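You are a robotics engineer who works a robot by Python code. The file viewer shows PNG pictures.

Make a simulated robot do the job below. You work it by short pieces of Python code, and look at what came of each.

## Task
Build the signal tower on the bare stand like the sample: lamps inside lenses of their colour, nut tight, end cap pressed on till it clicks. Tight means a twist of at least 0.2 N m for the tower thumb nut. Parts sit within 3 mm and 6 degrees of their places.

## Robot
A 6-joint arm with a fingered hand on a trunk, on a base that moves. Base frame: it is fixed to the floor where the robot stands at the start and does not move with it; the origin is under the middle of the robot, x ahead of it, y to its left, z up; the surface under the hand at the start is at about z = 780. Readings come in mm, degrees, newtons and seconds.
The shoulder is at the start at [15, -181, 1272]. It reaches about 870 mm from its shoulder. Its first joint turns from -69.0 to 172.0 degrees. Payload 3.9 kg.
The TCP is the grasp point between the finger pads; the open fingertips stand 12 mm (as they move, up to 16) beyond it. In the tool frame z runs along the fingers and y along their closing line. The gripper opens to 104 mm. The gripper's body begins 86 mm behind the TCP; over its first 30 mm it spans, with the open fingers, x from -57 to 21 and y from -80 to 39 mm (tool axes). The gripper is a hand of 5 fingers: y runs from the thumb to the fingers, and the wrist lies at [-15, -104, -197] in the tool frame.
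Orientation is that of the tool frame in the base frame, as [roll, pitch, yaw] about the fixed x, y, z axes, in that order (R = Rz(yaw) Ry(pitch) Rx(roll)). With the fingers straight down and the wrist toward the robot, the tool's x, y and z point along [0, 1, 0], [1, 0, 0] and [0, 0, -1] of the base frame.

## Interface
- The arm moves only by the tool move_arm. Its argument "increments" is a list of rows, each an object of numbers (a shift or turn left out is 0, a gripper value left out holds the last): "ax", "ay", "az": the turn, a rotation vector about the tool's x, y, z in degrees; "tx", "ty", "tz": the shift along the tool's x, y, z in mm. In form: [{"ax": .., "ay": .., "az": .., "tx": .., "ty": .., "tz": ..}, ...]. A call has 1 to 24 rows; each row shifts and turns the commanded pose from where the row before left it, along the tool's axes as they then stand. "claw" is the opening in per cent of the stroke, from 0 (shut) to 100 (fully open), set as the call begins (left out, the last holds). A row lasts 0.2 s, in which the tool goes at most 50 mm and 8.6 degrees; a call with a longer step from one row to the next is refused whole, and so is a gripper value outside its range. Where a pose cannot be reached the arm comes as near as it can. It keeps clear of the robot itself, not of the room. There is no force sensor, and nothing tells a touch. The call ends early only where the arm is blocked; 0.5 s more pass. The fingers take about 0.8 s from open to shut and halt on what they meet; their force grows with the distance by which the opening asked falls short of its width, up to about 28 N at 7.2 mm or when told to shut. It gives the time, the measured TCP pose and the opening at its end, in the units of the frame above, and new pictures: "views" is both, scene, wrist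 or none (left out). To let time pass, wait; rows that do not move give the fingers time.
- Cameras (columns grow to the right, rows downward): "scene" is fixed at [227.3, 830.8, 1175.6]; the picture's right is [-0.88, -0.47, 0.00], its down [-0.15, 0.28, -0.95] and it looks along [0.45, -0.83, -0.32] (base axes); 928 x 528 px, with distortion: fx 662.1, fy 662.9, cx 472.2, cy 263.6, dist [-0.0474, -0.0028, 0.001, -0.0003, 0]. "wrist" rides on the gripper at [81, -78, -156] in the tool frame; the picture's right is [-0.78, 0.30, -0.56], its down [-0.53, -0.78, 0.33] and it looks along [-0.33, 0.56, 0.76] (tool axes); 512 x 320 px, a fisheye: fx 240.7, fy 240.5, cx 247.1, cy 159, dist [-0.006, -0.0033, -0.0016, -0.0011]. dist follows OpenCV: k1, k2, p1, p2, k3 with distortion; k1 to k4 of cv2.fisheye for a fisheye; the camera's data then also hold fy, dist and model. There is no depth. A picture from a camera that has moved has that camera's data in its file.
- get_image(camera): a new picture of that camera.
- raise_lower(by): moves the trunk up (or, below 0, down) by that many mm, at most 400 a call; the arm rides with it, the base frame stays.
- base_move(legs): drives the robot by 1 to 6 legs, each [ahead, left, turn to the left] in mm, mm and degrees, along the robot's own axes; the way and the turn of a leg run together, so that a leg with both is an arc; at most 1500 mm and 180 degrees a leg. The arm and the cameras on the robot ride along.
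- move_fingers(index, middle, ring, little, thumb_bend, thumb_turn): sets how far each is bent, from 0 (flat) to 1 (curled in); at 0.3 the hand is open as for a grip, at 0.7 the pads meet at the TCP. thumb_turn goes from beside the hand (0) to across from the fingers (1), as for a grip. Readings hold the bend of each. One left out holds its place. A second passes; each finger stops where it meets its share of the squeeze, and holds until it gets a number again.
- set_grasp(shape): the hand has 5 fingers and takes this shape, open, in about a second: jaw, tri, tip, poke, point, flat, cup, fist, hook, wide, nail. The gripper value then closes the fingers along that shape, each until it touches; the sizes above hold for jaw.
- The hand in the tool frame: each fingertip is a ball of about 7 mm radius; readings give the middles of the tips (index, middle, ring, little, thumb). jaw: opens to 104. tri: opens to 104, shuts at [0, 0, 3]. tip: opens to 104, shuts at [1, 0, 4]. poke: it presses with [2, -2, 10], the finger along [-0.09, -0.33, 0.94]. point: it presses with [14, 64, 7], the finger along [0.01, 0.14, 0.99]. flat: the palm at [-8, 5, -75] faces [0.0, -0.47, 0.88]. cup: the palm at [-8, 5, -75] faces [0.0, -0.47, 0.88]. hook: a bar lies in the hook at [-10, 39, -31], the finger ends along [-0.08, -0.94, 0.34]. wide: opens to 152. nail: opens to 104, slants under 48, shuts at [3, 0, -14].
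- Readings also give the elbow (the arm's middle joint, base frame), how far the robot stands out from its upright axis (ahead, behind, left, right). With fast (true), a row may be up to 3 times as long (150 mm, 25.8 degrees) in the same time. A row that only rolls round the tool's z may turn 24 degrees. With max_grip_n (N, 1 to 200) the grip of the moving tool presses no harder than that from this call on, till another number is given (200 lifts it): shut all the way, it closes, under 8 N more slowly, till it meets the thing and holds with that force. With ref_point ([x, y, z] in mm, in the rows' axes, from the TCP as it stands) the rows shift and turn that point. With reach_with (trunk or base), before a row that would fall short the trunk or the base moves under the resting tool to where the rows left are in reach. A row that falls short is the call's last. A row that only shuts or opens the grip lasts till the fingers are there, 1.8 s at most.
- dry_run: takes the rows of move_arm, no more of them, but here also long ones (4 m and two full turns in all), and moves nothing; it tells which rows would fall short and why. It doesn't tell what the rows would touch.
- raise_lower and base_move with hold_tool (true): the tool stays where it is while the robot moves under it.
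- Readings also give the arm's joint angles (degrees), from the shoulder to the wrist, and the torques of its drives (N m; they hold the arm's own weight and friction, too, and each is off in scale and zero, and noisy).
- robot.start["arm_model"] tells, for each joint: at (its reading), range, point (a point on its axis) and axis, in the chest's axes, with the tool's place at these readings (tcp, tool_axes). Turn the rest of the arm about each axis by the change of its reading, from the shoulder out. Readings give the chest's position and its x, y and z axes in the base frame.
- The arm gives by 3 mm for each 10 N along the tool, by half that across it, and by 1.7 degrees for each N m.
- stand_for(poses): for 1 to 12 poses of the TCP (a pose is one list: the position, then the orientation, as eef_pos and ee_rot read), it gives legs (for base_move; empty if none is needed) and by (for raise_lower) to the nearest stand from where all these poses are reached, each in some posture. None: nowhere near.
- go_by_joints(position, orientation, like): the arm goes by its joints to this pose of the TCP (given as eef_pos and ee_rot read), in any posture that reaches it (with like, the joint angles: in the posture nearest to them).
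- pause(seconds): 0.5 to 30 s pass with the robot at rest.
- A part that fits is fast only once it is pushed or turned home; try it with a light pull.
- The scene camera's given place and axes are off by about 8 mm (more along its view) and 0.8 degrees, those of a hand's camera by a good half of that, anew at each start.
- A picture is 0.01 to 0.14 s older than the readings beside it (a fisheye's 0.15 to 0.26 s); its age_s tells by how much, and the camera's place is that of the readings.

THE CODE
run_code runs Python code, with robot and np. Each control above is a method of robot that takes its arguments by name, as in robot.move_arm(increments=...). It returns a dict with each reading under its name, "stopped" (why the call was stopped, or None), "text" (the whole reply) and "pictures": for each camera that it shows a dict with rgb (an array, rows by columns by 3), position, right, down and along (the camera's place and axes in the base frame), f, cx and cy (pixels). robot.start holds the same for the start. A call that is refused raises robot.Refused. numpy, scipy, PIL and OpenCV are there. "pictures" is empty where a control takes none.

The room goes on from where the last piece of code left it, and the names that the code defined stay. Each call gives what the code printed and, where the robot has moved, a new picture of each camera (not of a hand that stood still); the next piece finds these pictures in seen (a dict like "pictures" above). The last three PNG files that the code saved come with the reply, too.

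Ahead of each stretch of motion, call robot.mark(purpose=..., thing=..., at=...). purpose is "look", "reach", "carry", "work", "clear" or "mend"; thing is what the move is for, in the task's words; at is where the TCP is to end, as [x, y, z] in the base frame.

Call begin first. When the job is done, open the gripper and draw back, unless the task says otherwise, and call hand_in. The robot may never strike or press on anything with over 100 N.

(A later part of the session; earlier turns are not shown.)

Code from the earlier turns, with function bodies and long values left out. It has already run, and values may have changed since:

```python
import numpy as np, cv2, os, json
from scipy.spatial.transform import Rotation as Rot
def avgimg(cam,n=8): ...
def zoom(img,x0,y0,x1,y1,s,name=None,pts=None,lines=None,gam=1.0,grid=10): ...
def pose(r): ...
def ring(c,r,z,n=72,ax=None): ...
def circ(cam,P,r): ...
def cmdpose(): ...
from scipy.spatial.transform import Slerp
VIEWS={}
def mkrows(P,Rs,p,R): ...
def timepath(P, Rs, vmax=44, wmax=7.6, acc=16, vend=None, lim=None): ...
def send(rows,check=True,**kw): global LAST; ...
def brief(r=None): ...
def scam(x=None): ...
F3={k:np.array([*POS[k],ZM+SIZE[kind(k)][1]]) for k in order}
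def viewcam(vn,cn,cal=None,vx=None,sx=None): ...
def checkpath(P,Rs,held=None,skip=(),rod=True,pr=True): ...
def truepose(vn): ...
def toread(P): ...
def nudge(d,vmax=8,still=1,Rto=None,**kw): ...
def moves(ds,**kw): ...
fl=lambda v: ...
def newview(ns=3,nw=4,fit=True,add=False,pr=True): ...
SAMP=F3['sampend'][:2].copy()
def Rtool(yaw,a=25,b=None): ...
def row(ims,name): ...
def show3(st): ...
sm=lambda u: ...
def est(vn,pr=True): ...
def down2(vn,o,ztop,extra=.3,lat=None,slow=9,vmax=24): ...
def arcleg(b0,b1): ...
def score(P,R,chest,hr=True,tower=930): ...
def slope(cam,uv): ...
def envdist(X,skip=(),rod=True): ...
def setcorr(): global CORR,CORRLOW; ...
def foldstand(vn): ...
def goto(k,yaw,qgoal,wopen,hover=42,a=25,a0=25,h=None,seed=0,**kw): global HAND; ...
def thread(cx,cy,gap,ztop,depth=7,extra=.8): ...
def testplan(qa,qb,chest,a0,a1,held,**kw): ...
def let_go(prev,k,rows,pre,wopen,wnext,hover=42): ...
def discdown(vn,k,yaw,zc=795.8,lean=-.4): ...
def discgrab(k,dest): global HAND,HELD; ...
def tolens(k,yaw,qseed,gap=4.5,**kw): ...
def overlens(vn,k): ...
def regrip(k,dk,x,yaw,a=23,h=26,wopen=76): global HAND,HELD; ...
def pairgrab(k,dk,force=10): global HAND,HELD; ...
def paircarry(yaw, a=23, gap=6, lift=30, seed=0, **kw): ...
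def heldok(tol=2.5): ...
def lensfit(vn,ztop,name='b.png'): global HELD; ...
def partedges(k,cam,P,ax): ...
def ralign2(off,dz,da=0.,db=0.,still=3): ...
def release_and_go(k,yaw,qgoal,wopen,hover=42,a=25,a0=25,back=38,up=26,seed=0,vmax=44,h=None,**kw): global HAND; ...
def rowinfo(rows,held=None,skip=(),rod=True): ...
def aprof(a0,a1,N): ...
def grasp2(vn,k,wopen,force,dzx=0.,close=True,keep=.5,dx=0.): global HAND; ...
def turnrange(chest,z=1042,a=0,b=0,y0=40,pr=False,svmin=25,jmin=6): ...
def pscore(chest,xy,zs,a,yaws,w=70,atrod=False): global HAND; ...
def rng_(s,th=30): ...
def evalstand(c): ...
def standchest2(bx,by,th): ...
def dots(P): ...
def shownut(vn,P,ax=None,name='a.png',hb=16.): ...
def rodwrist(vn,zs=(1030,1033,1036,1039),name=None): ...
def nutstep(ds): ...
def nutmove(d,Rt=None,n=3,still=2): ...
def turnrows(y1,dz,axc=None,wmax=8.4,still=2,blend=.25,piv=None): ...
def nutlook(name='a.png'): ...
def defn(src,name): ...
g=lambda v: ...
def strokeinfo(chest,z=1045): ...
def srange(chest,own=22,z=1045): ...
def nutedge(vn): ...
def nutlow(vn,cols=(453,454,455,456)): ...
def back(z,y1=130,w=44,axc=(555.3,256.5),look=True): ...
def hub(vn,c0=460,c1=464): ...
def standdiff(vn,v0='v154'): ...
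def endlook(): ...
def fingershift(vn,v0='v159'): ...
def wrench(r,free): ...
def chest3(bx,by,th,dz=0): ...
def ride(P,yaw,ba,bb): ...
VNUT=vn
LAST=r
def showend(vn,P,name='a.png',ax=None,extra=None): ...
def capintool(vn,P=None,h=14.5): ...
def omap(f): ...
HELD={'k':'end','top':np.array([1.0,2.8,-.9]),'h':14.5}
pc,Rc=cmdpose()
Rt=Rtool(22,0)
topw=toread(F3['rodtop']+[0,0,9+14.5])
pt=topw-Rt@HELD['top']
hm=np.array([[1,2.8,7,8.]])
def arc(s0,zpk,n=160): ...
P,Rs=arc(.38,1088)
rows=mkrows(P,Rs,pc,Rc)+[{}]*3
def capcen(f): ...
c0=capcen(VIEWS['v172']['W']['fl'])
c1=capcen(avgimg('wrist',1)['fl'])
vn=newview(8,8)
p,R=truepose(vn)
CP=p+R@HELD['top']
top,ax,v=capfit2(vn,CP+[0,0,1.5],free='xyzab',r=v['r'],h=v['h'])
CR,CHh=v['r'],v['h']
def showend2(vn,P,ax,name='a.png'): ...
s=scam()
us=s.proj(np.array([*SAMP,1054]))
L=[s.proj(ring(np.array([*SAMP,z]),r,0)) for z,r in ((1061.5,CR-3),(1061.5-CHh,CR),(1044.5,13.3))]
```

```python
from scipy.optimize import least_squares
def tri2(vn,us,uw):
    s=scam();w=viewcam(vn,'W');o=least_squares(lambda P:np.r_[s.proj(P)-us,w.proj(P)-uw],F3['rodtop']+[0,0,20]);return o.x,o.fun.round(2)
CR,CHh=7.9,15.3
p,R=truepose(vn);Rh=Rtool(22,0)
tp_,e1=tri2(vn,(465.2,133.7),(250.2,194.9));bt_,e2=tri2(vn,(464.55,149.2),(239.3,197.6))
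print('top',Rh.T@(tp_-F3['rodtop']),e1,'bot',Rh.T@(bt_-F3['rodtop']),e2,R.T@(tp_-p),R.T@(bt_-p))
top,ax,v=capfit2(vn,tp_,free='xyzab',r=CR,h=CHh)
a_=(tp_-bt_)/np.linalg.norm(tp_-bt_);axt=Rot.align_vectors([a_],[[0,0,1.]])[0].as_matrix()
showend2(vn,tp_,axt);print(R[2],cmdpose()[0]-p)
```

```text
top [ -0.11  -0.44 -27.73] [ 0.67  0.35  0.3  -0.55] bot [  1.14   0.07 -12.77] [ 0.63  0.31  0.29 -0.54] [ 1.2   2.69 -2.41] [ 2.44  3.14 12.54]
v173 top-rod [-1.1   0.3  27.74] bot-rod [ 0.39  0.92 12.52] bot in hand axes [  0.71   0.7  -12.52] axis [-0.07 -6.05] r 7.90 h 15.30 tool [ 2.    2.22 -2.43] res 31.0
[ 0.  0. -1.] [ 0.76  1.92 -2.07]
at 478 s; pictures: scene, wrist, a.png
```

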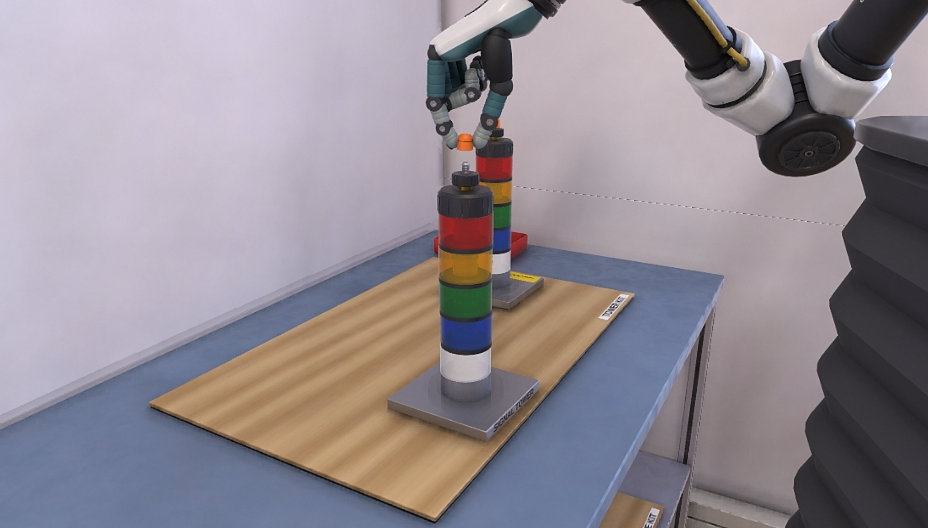

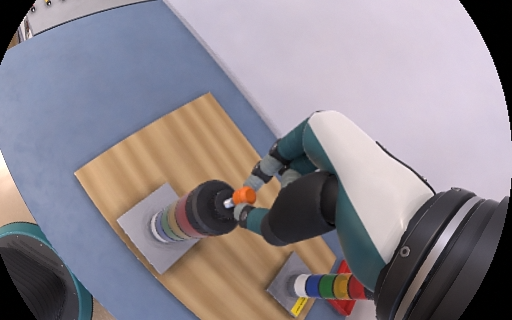

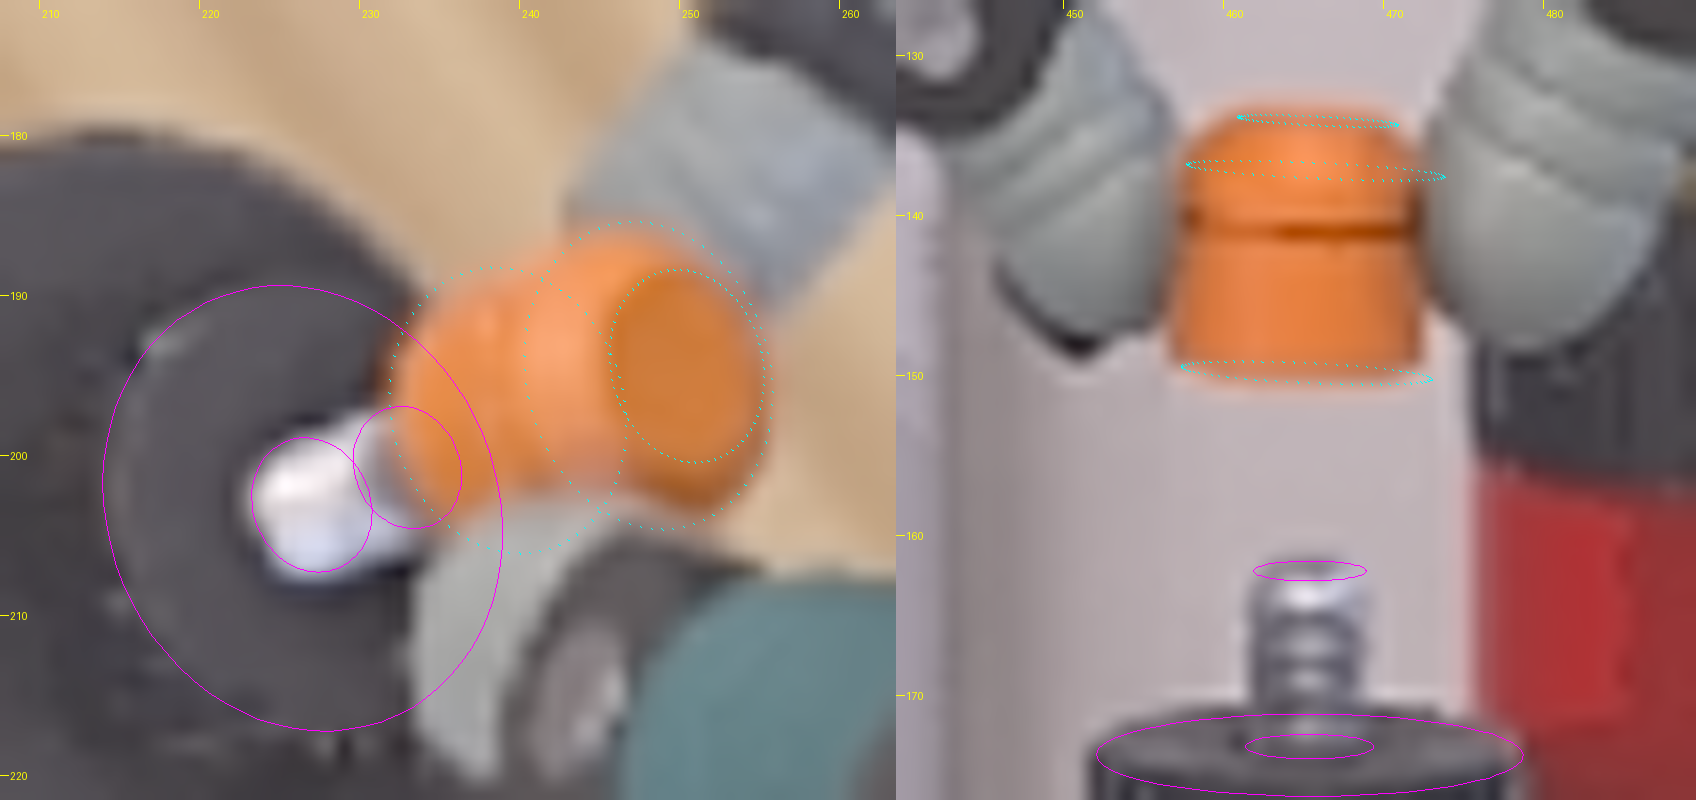

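```python
def capshift(vn,v0='v173'):
    # scene: shift of the cap and finger tips; wrist: cap in the hand
    return capcen(VIEWS[vn]['W']['fl'])-capcen(VIEWS[v0]['W']['fl'])
def capscene(vn):
    f=VIEWS[vn]['S']['fl'][120:178,450:480];o=np.clip(((f[...,0]-f[...,2])-40)/60,0,1)*((f[...,1]-f[...,2])>12);o[:,25:]=0;yy,xx=np.mgrid[120:178,450:480];pr=o[:,11:20].mean(1);ii=np.where(pr>.5)[0]
    t=120+ii[0]+.5-pr[max(0,ii[0]-2):ii[0]+1].sum();b=120+ii[-1]-.5+pr[ii[-1]:ii[-1]+3].sum();lo=o[ii[-1]-5:ii[-1]-1];hi=o[ii[0]+1:ii[0]+5]
    return np.round([t,b,(hi*xx[:4]).sum()/hi.sum(),(lo*xx[:4]).sum()/lo.sum()],2)
print(capscene('v173'))
HELD['top']=np.array([1.7,2.9,-2.4]);HELD['h']=15.3
d=Rh@np.array([-1.0,-.4,0])+[0,0,-9.5]
nudge(d,vmax=7,still=2);brief();vn=newview(8,8);p,R=truepose(vn);CP=p+R@HELD['top']
print('by hand',Rh.T@(CP-F3['rodtop']),'scene',capscene(vn),capshift(vn),'cmd-true',cmdpose()[0]-p)
showend2(vn,CP,np.eye(3))
```

```text
[133.12 150.48 464.67 464.53]
t 478.6 p [ 553.   256.7 1068.4] yaw 21.6 up [ 0.  0. -1.] w 12.8 tips [0.9, 14.5, 4.2] [0.8, -10.7, 2.5] q [2.5, 38.4, 0.0, 134.0, 28.5, -93.2, 28.7] tq [7.22, 8.39, -1.01, 4.97, -0.92, 0.52, 0.11]
v174 VX [ 0.41  0.64 -0.12  0.05 -0.01 -0.02] stc2(0.7,-0.0) stc3(-0.2,-0.0) stc4(-0.1,0.4) matFL(0.2,0.3) matBL(-0.3,-0.4)
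by hand [  1.14   1.08 -15.39] scene [145.59 162.81 464.15 463.89] [-0.52 -0.51 -2.37] cmd-true [-0.1  -0.16  0.1 ]
at 479 s; pictures: scene, wrist, a.png
```

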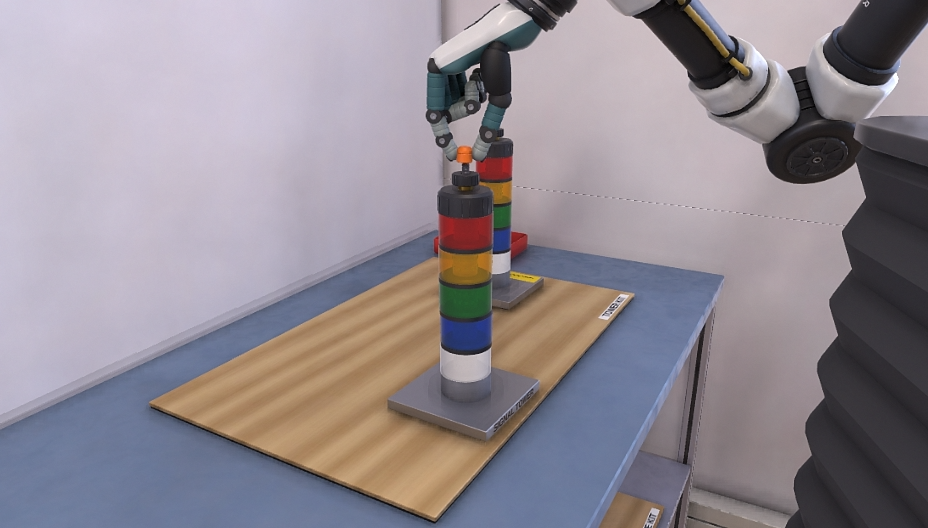

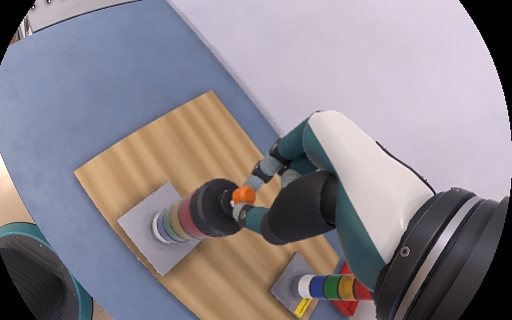

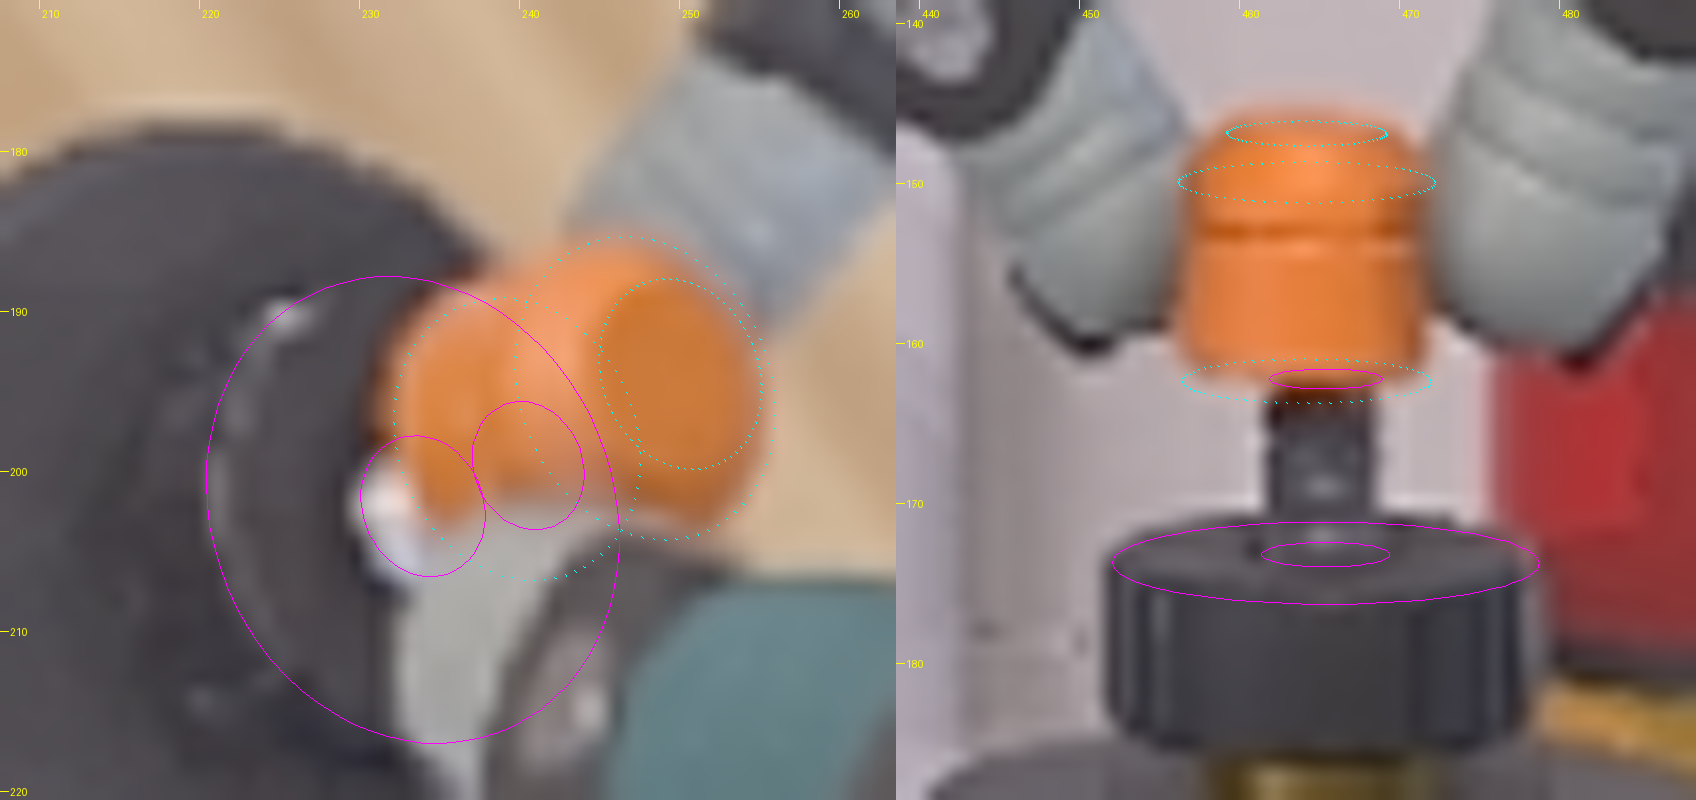

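```python
def capmove(dh,dz,n=2,still=2,**kw):
    d=Rh@np.array([dh[0],dh[1],0])+[0,0,dz];tq0=np.array(LAST['joint torques']);moves([d/n]*n+[[0,0,0]]*still,**kw);brief()
    vn=newview(8,8);p,R=truepose(vn);CP=p+R@HELD['top']
    print('by hand',Rh.T@(CP-F3['rodtop']),'scene',capscene(vn),'in hand',capshift(vn),'cmd-true',cmdpose()[0]-p,'dtq',np.array(LAST['joint torques'])-tq0);showend2(vn,CP,np.eye(3));return vn
HELD['top']=np.array([2.2,3.1,-2.6])
vn=capmove((-1.3,-1.15),.4)
```

```text
t 479.5 p [ 553.5  255.6 1068.7] yaw 21.6 up [ 0.    0.01 -1.  ] w 12.8 tips [0.9, 14.5, 4.2] [0.8, -10.7, 2.5] q [2.3, 39.1, 0.0, 134.1, 28.9, -92.9, 29.2] tq [7.56, 7.89, -1.16, 4.65, -0.96, 0.49, 0.02]
v175 VX [ 0.59  0.31  0.02  0.03 -0.03 -0.01] stc2(0.6,-0.1) stc3(-0.2,0.0) stc4(-0.2,0.2) matFL(0.2,0.2) matBL(-0.2,-0.2)
by hand [  0.25   1.11 -16.19] scene [144.47 161.59 464.61 464.38] in hand [-0.57 -0.61 -3.22] cmd-true [-1.01 -0.62  0.5 ] dtq [ 0.34 -0.5  -0.15 -0.32 -0.04 -0.03 -0.09]
at 480 s; pictures: scene, wrist, a.png
```

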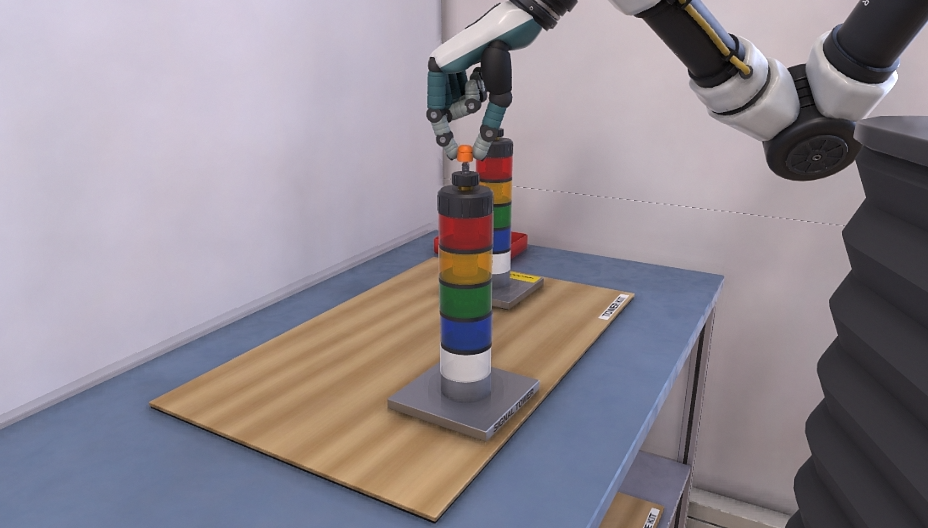

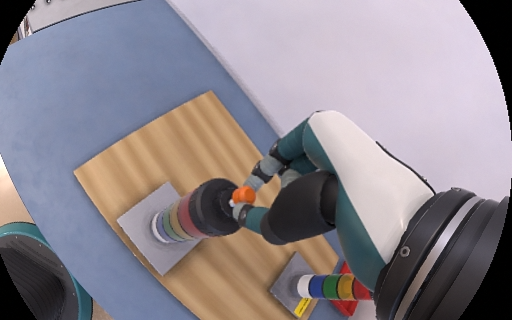

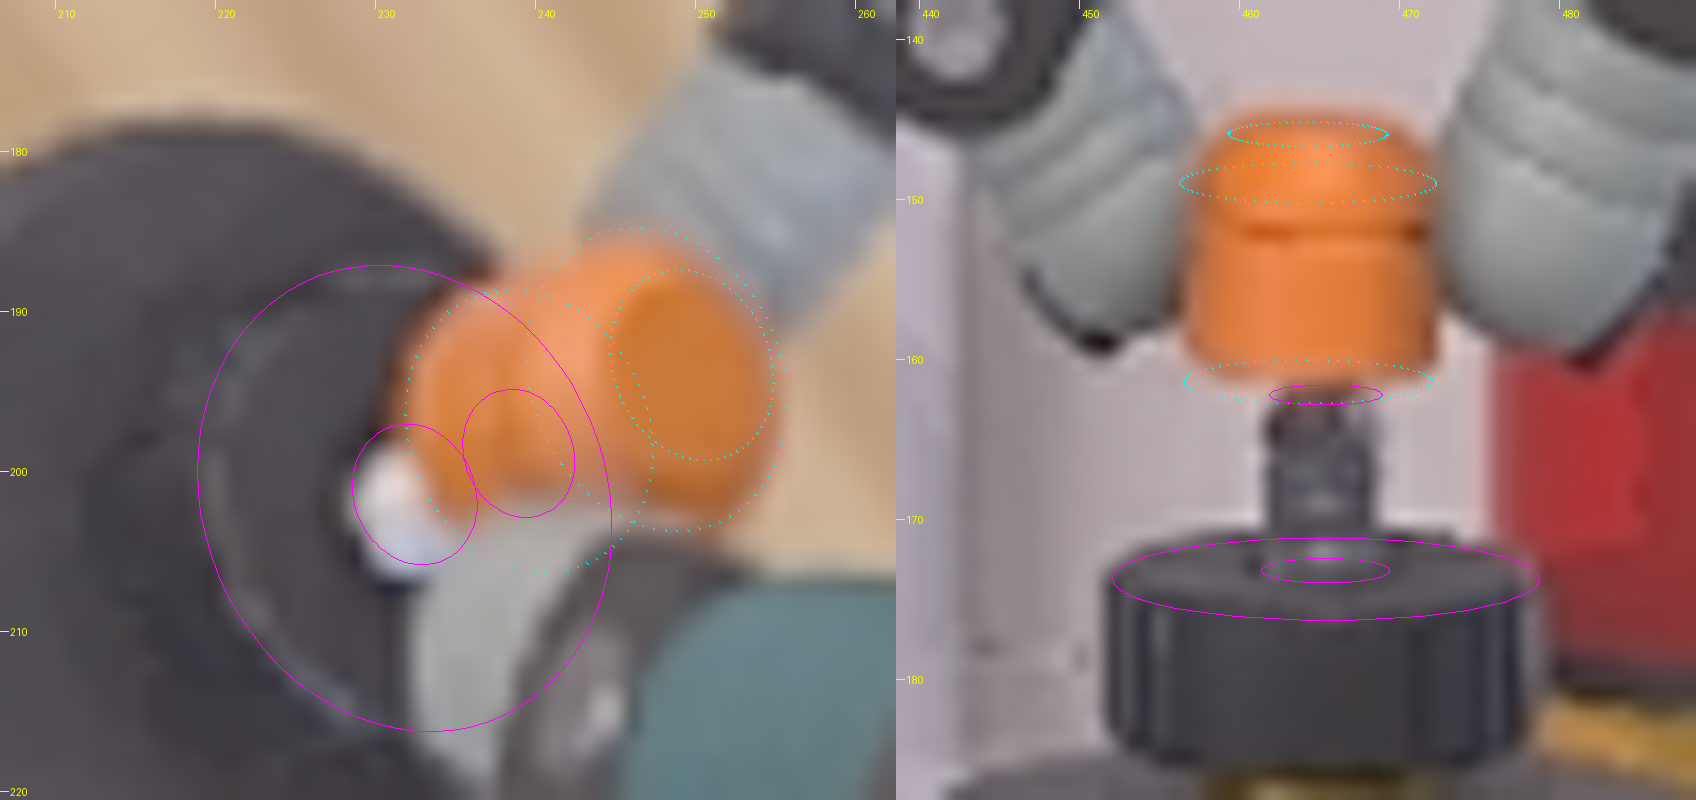

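```python
d=Rh@np.array([-.7,-.9,0]);tq0=np.array(LAST['joint torques'])
robot.mark(purpose='carry',thing='end cap',at=fl(pose(LAST)[0]-[0,0,4]))
moves([d,[0,0,-.6],[0,0,-1.4],[0,0,-1.6],[0,0,0],[0,0,0]]);brief()
def caplook():
    vn=newview(8,8);p,R=truepose(vn);CP=p+R@HELD['top']
    print('by hand',Rh.T@(CP-F3['rodtop']),'scene',capscene(vn),'in hand',capshift(vn),'cmd-true',cmdpose()[0]-p,'wrench',wrench(LAST,TQF)[0]);showend2(vn,CP,np.eye(3));return vn
TQF=[7.6,8.0,0,4.8,-.95,.48,.05]
vn=caplook()
```

```text
t 480.9 p [ 553.2  254.3 1065. ] yaw 21.6 up [ 0.  0. -1.] w 13.1 tips [0.9, 14.5, 4.2] [-0.2, -11.0, 1.4] q [1.3, 39.5, 0.0, 134.0, 28.8, -91.8, 29.4] tq [6.77, 8.33, -0.85, 5.19, -0.99, 0.56, 0.08]
v176 VX [ 1.11  0.44 -0.15  0.03 -0.04 -0.01] stc2(0.9,0.1) stc3(-0.2,0.1) stc4(-0.2,0.3) matFL(0.1,0.1) matBL(-0.2,-0.5)
by hand [ -0.98   0.39 -12.87] scene [148.56 165.66 465.57 465.53] in hand [ 0.   -0.6   4.62] cmd-true [-1.27 -0.19 -0.2 ] wrench [ 0.21 -0.21 -0.62 -0.01 -0.    0.02]
at 481 s; pictures: scene, wrist, a.png
```

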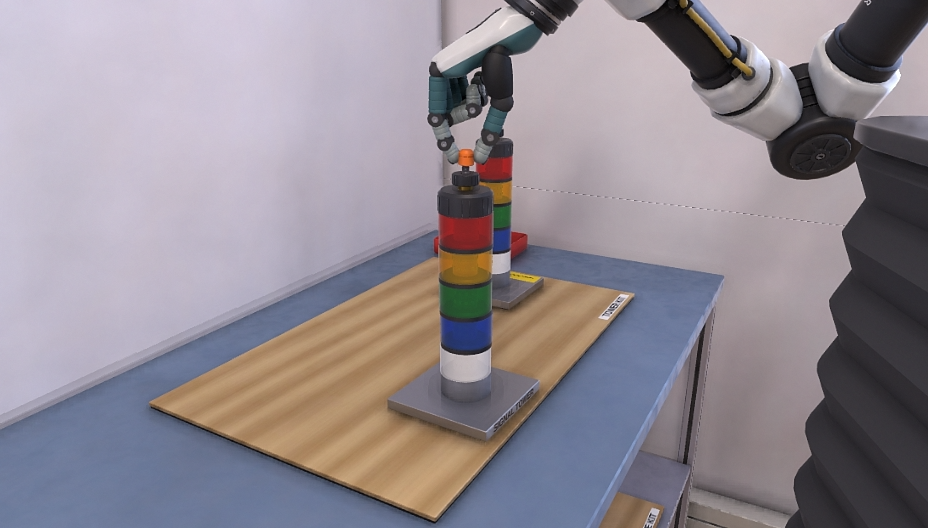

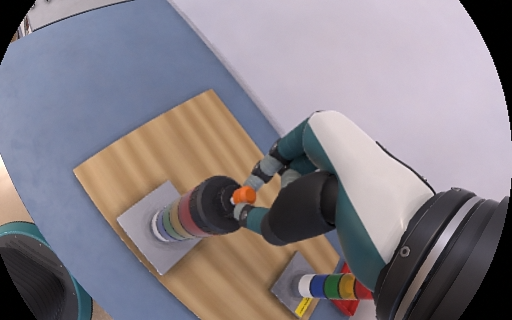

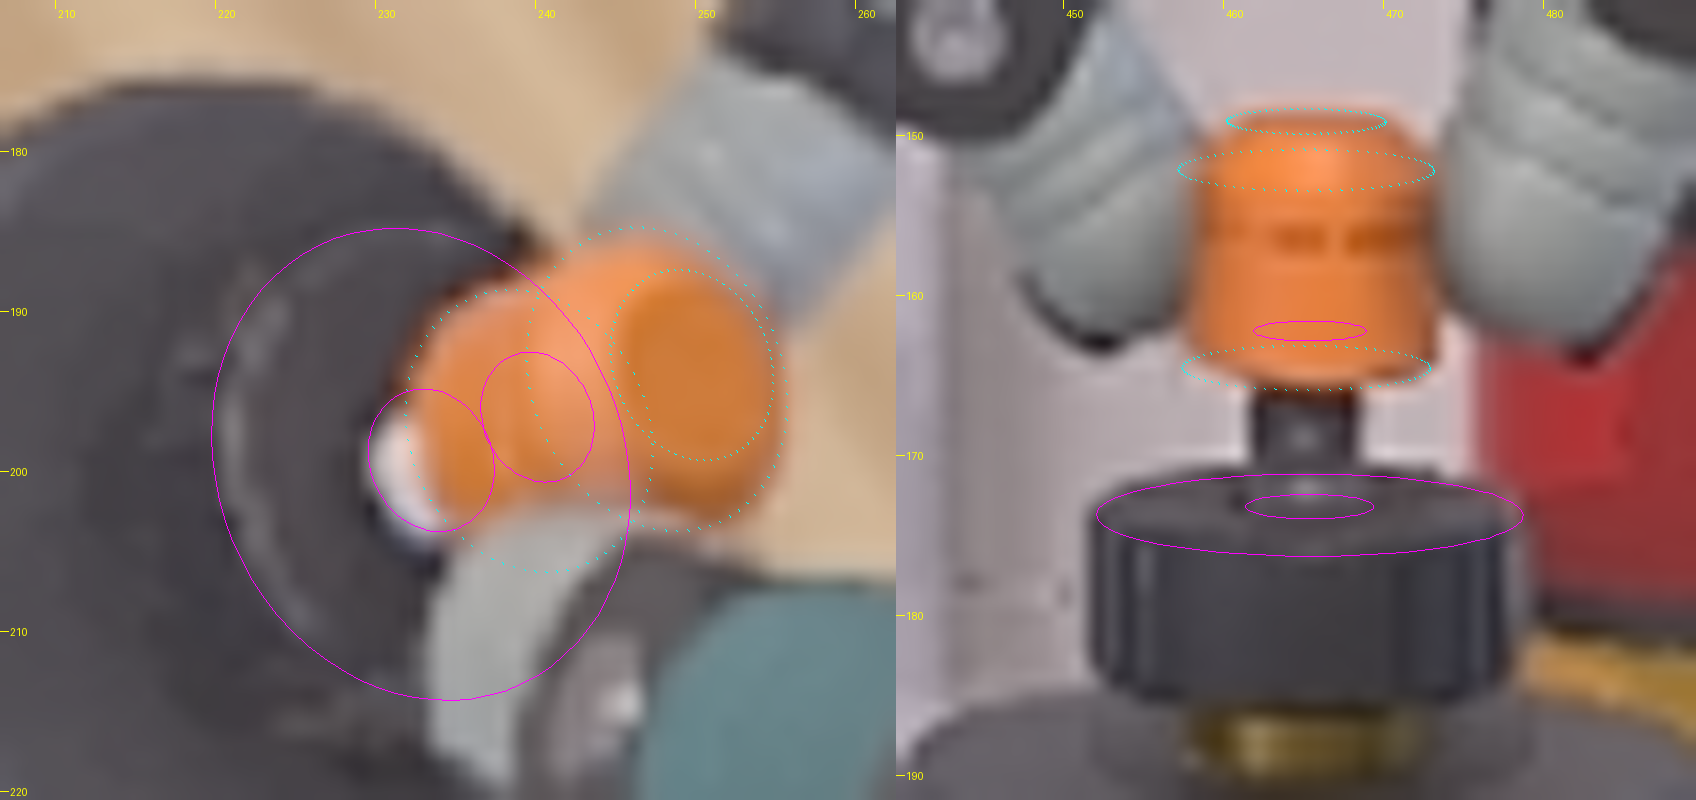

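```python
d=Rh@np.array([.6,.2,0])
robot.mark(purpose='work',thing='end cap',at=fl(pose(LAST)[0]-[0,0,7.5]))
moves([d+[0,0,-1.5],[0,0,-2],[0,0,-2],[0,0,-1.5],[0,0,-1],[0,0,0],[0,0,0]],claw=0,max_grip_n=18);brief()
vn=caplook()
```

```text
t 482.6 p [ 552.2  255.4 1058.5] yaw 21.6 up [ 0.  0. -1.] w 10.9 tips [0.9, 14.5, 4.2] [0.9, -8.1, 2.3] q [0.9, 38.1, 0.0, 133.5, 27.5, -91.5, 28.3] tq [6.26, 7.3, -1.18, 5.28, -0.33, 0.5, 0.15]
v177 VX [ 1.25  0.45  0.13  0.04 -0.07 -0.02] stc2(0.5,0.0) stc3(-0.1,-0.0) stc4(-0.2,0.3) matFL(0.2,0.2) matBL(-0.4,-0.2)
by hand [-0.43  0.59 -5.42] scene [153.78 171.16 465.12 465.27] in hand [ 0.44 -1.23 13.09] cmd-true [-1.27 -0.31 -0.39] wrench [ 2.54 -1.12  0.8  -0.01 -0.    0.02]
at 483 s; pictures: scene, wrist, a.png
```

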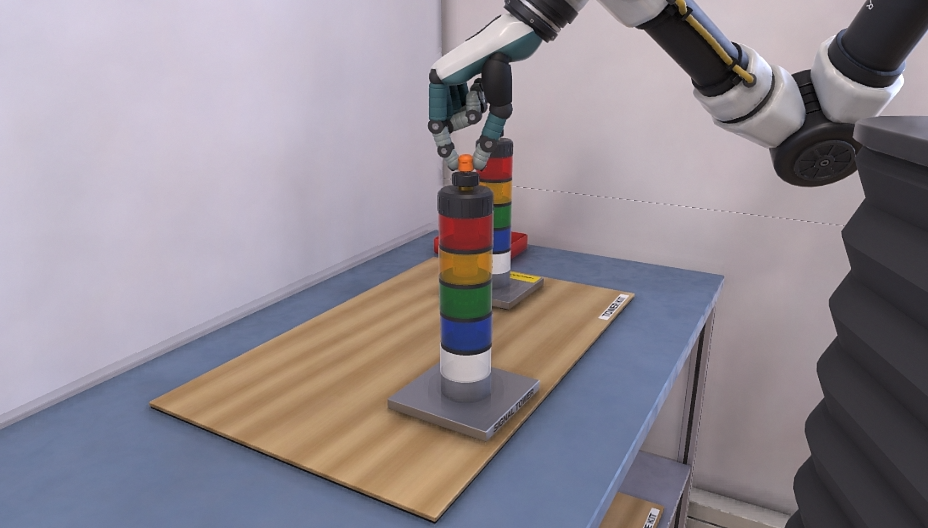

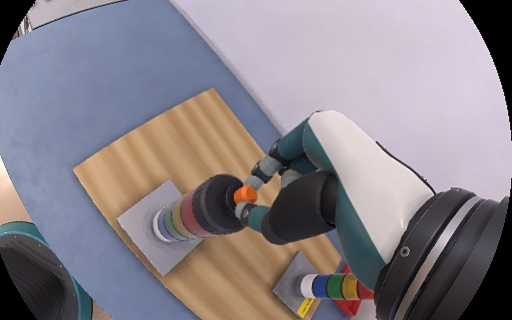

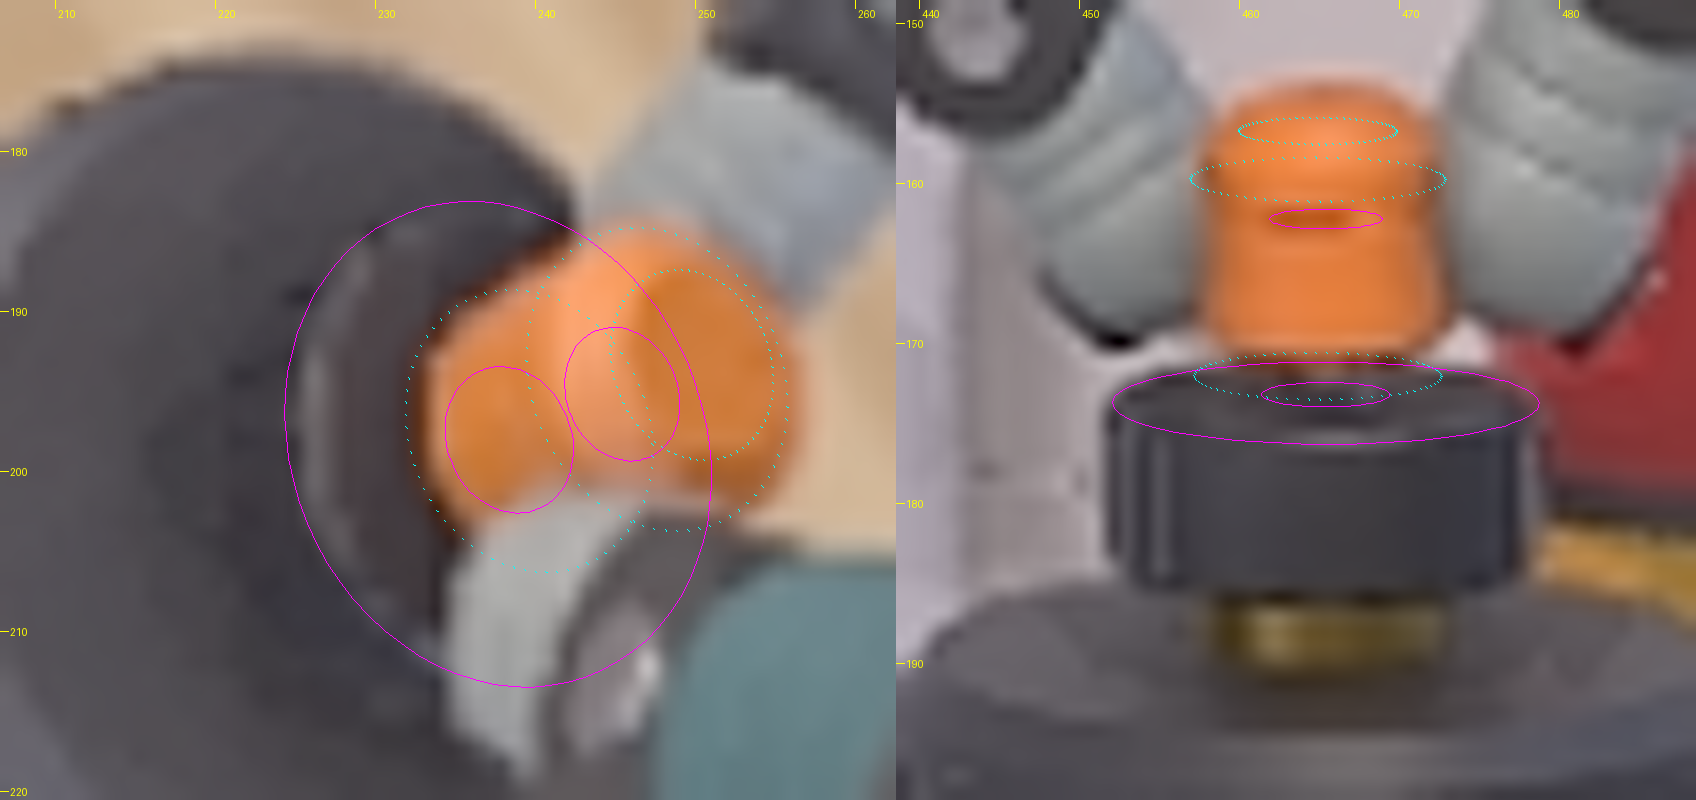

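```python
from scipy.optimize import brentq
def zof(xy,r,rowv):
    s=scam();d=s.pos[:2]-np.array(xy);d/=np.linalg.norm(d);return brentq(lambda z:s.proj(np.array([*(np.array(xy)+r*d),z]))[1]-rowv,1000,1100)
def edge(v,r0):  # subpixel place of the strongest step in a short profile
    g=np.abs(np.diff(v));i=int(g.argmax());lo,hi=max(0,i-1),min(len(g),i+2);return r0+.5+(g[lo:hi]*np.arange(lo,hi)).sum()/g[lo:hi].sum()
def heights(vn,mine=True):
    f=VIEWS[vn]['S']['fl'];B=f[...,2];Y=f@[.3,.59,.11]
    if mine:
        xy=F3['rodtop'][:2];cs=np.s_[462:469];t=edge(B[150:160,cs].mean(1),150);t2=edge(Y[150:159,cs].mean(1),150);k=edge(Y[183:189,461:467].mean(1),183);b=edge(Y[167:176,cs].mean(1),167);gv=Y[159:166,cs].mean(1);g0=159
    else:
        xy=SAMP;cs=np.s_[492:497];t=edge(B[113:121,cs].mean(1),113);t2=edge(Y[113:120,cs].mean(1),113);k=edge(Y[134:139,492:497].mean(1),134);b=edge(Y[125:131,cs].mean(1),125);gv=Y[120:126,cs].mean(1);g0=120
    i=int(gv[1:-1].argmin())+1;g=g0+i+.5*(gv[i-1]-gv[i+1])/(gv[i-1]-2*gv[i]+gv[i+1]);zk=zof(xy,13.3,k)
    return dict(rows=np.round([t,t2,g,b,k],2).tolist(),knurl=round(zk,1),top=round(zof(xy,-4.5,t)-zk,1),groove=round(zof(xy,7.6,g)-zk,1),bottom=round(zof(xy,7.9,b)-zk,1))
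for v in (VNUT,'v168','v146','v144'):print(v,'sample',heights(v,False))
print('mine',heights(vn))
print(VIEWS[VNUT]['S']['fl'][113:142,492:497].mean(1).round().T)
```

```text
v167 sample {'rows': [117.3, 117.29, 121.96, 127.43, 136.55], 'knurl': 1035.1, 'top': 26.0, 'groove': 20.6, 'bottom': 12.6}
v168 sample {'rows': [117.31, 117.37, 121.95, 127.34, 136.55], 'knurl': 1035.1, 'top': 26.0, 'groove': 20.6, 'bottom': 12.8}
v146 sample {'rows': [117.29, 117.28, 121.94, 127.42, 136.48], 'knurl': 1035.2, 'top': 25.9, 'groove': 20.5, 'bottom': 12.6}
v144 sample {'rows': [117.28, 117.21, 121.96, 127.3, 136.53], 'knurl': 1035.1, 'top': 26.0, 'groove': 20.6, 'bottom': 12.8}
mine {'rows': [153.74, 153.57, 162.17, 170.61, 186.32], 'knurl': 1033.4, 'top': 29.1, 'groove': 22.8, 'bottom': 14.5}
[[192. 191. 194. 209. 223. 222. 236. 223. 213. 195. 214. 214. 204. 200. 173. 104.  74.  55.  47.  43.  42.  43.  43.  42.  74.  83.  70.  47.  53.]
 [178. 178. 177. 175. 157. 123. 121. 108. 101.  85. 105. 105.  98. 100.  92.  52.  51.  48.  44.  41.  40.  40.  40.  35.  60.  67.  55.  37.  46.]
 [183. 183. 180. 170. 134.  77.  63.  47.  43.  28.  48.  48.  42.  49.  52.  30.  46.  50.  48.  45.  44.  44.  41.  28.  40.  39.  32.  25.  44.]]
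at 483 s; pictures: none, as the robot has not moved
```

```python
d=Rh@np.array([-.5,0,0])
robot.mark(purpose='work',thing='end cap',at=fl(pose(LAST)[0]-[0,0,3]))
moves([d+[0,0,-1.2],[0,0,-1.3],[0,0,-1.0],[0,0,0],[0,0,0]]);brief()
vn=caplook();print(heights(vn))
```

```text
t 483.6 p [ 551.7  254.9 1056. ] yaw 22.3 up [ 0.  0. -1.] w 12.0 tips [0.9, 14.5, 4.2] [0.4, -9.4, 2.0] q [0.8, 38.2, 0.0, 133.2, 27.9, -91.0, 27.8] tq [4.36, 6.66, -0.54, 4.45, 0.24, 0.22, 0.17]
v178 VX [ 1.99  2.8   0.17  0.1  -0.08  0.01] stc2(0.7,0.1) stc3(-0.1,0.1) stc4(-0.3,0.4) matFL(0.2,0.2) matBL(-0.3,-0.2)
by hand [-0.17  0.21 -4.24] scene [154.54 171.5  464.66 464.85] in hand [ 0.84 -2.11  9.94] cmd-true [-0.63 -0.31 -2.53] wrench [ 3.66 -1.28  4.66 -0.01  0.    0.03]
{'rows': [154.54, 154.48, 162.15, 171.25, 186.3], 'knurl': 1033.5, 'top': 28.3, 'groove': 22.8, 'bottom': 13.9}
at 484 s; pictures: scene, wrist, a.png
```

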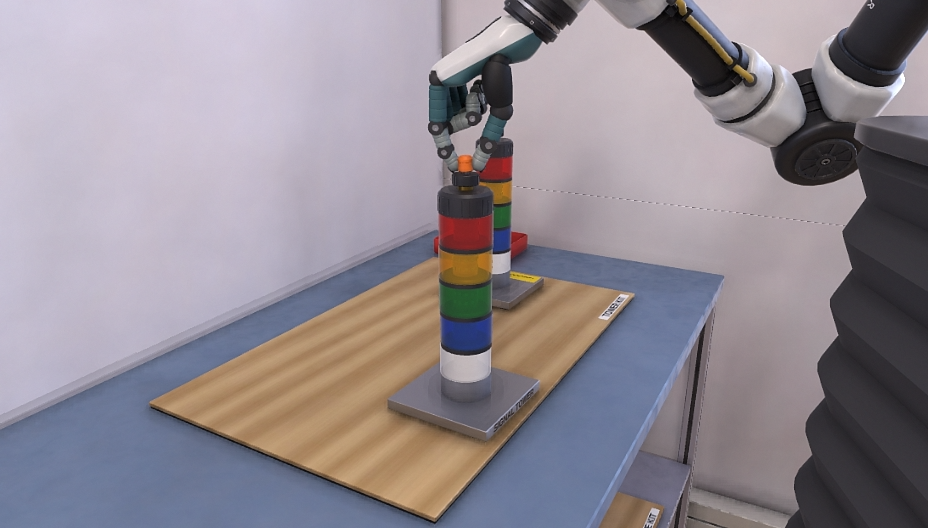

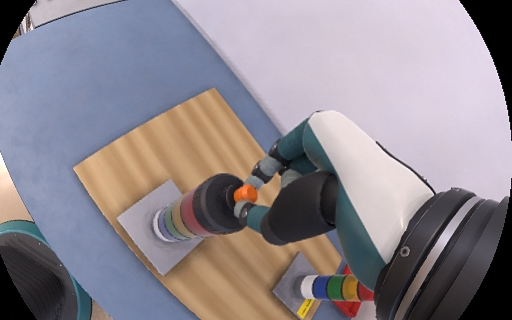

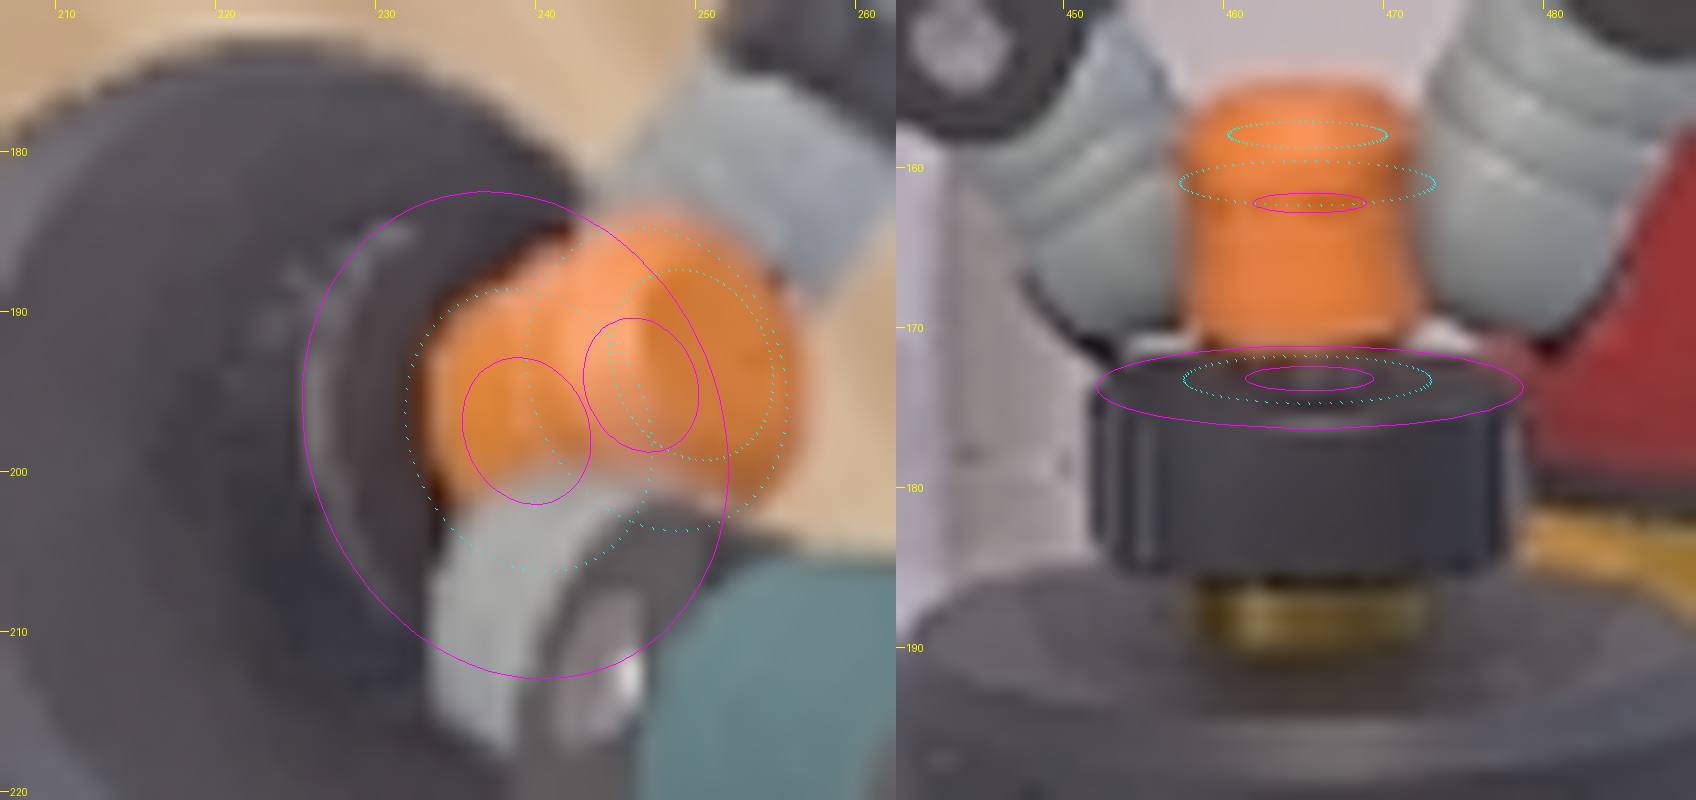

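```python
p,R=truepose(vn);pc,Rc=cmdpose();print(p,pc)
robot.mark(purpose='reach',thing='end cap',at=fl(pose(LAST)[0]+[1,2,20]))
d=Rh@np.array([1.3,1.8,0])
moves([[0,0,1.5],[0,0,5],d*.5+[0,0,9],d*.5+[0,0,6.5]],claw=26/1.04,max_grip_n=14);brief()
assert pose(LAST)[0][2]>1074
send([{},{}],check=False,claw=0,max_grip_n=14);brief()
vn=newview(8,8);p,R=truepose(vn);T=p+np.array(LAST['fingertips'])[[0,4]]@R.T;print('tips - rod top',(T-F3['rodtop'])@Rh,'cmd-true',cmdpose()[0]-p,heights(vn))
def showpress(vn,name='a.png',zt=1061.5):
    p,R=truepose(vn);T=p+np.array(VIEWS[vn]['r']['fingertips'])[[0,4]]@R.T;P=np.array([*F3['rodtop'][:2],zt]);c=viewcam(vn,'W');u=c.proj(P);s=scam()
    L=lambda c:sum([dots(c.proj(ring(P,r,dz))) for r,dz in ((CR-3,0),(CR-.2,-CHh))],[])+dots(circ(c,T[0],7))+dots(circ(c,T[1],8))
    row([zoom(VIEWS[vn]['W']['fl'],u[0]-30,u[1]-30,u[0]+30,u[1]+28,14,lines=L(c),gam=.65),zoom(VIEWS[vn]['S']['fl'],436,130,494,188,14,lines=L(s),gam=.8)],name)
showpress(vn)
```

```text
[ 552.63  254.11 1056.52] [ 551.99  253.8  1053.99]
t 484.9 p [ 554.1  254.4 1075.9] yaw 22.1 up [ 0. -0. -1.] w 26.4 tips [-0.4, 20.1, 4.3] [0.2, -20.8, 3.3] q [2.9, 41.1, 0.0, 134.4, 31.1, -93.2, 30.1] tq [7.94, 7.91, -0.87, 4.73, -0.87, 0.48, 0.01]
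t 486.7 p [ 554.2  254.5 1075.8] yaw 22.1 up [ 0. -0. -1.] w 0.1 tips [3.5, 2.5, 3.8] [-1.2, -6.6, 1.6] q [2.9, 41.1, 0.0, 134.4, 31.1, -93.2, 30.1] tq [7.5, 8.69, -0.81, 4.63, -0.94, 0.53, 0.1]
v179 VX [-0.05  1.29  0.22  0.06 -0.   -0.04] stc2(0.7,0.0) stc3(-0.0,-0.0) stc4(-0.2,0.3) matBR(-0.1,-0.2) matFL(0.3,0.3) matBL(-0.3,-0.2)
tips - rod top [[  0.26   1.22 -16.86]
 [ -4.48  -7.86 -19.08]] cmd-true [-0.17  1.11  1.92] {'rows': [153.43, 152.68, 161.28, 170.59, 186.39], 'knurl': 1033.4, 'top': 29.5, 'groove': 23.8, 'bottom': 14.6}
at 488 s; pictures: scene, wrist, a.png
```

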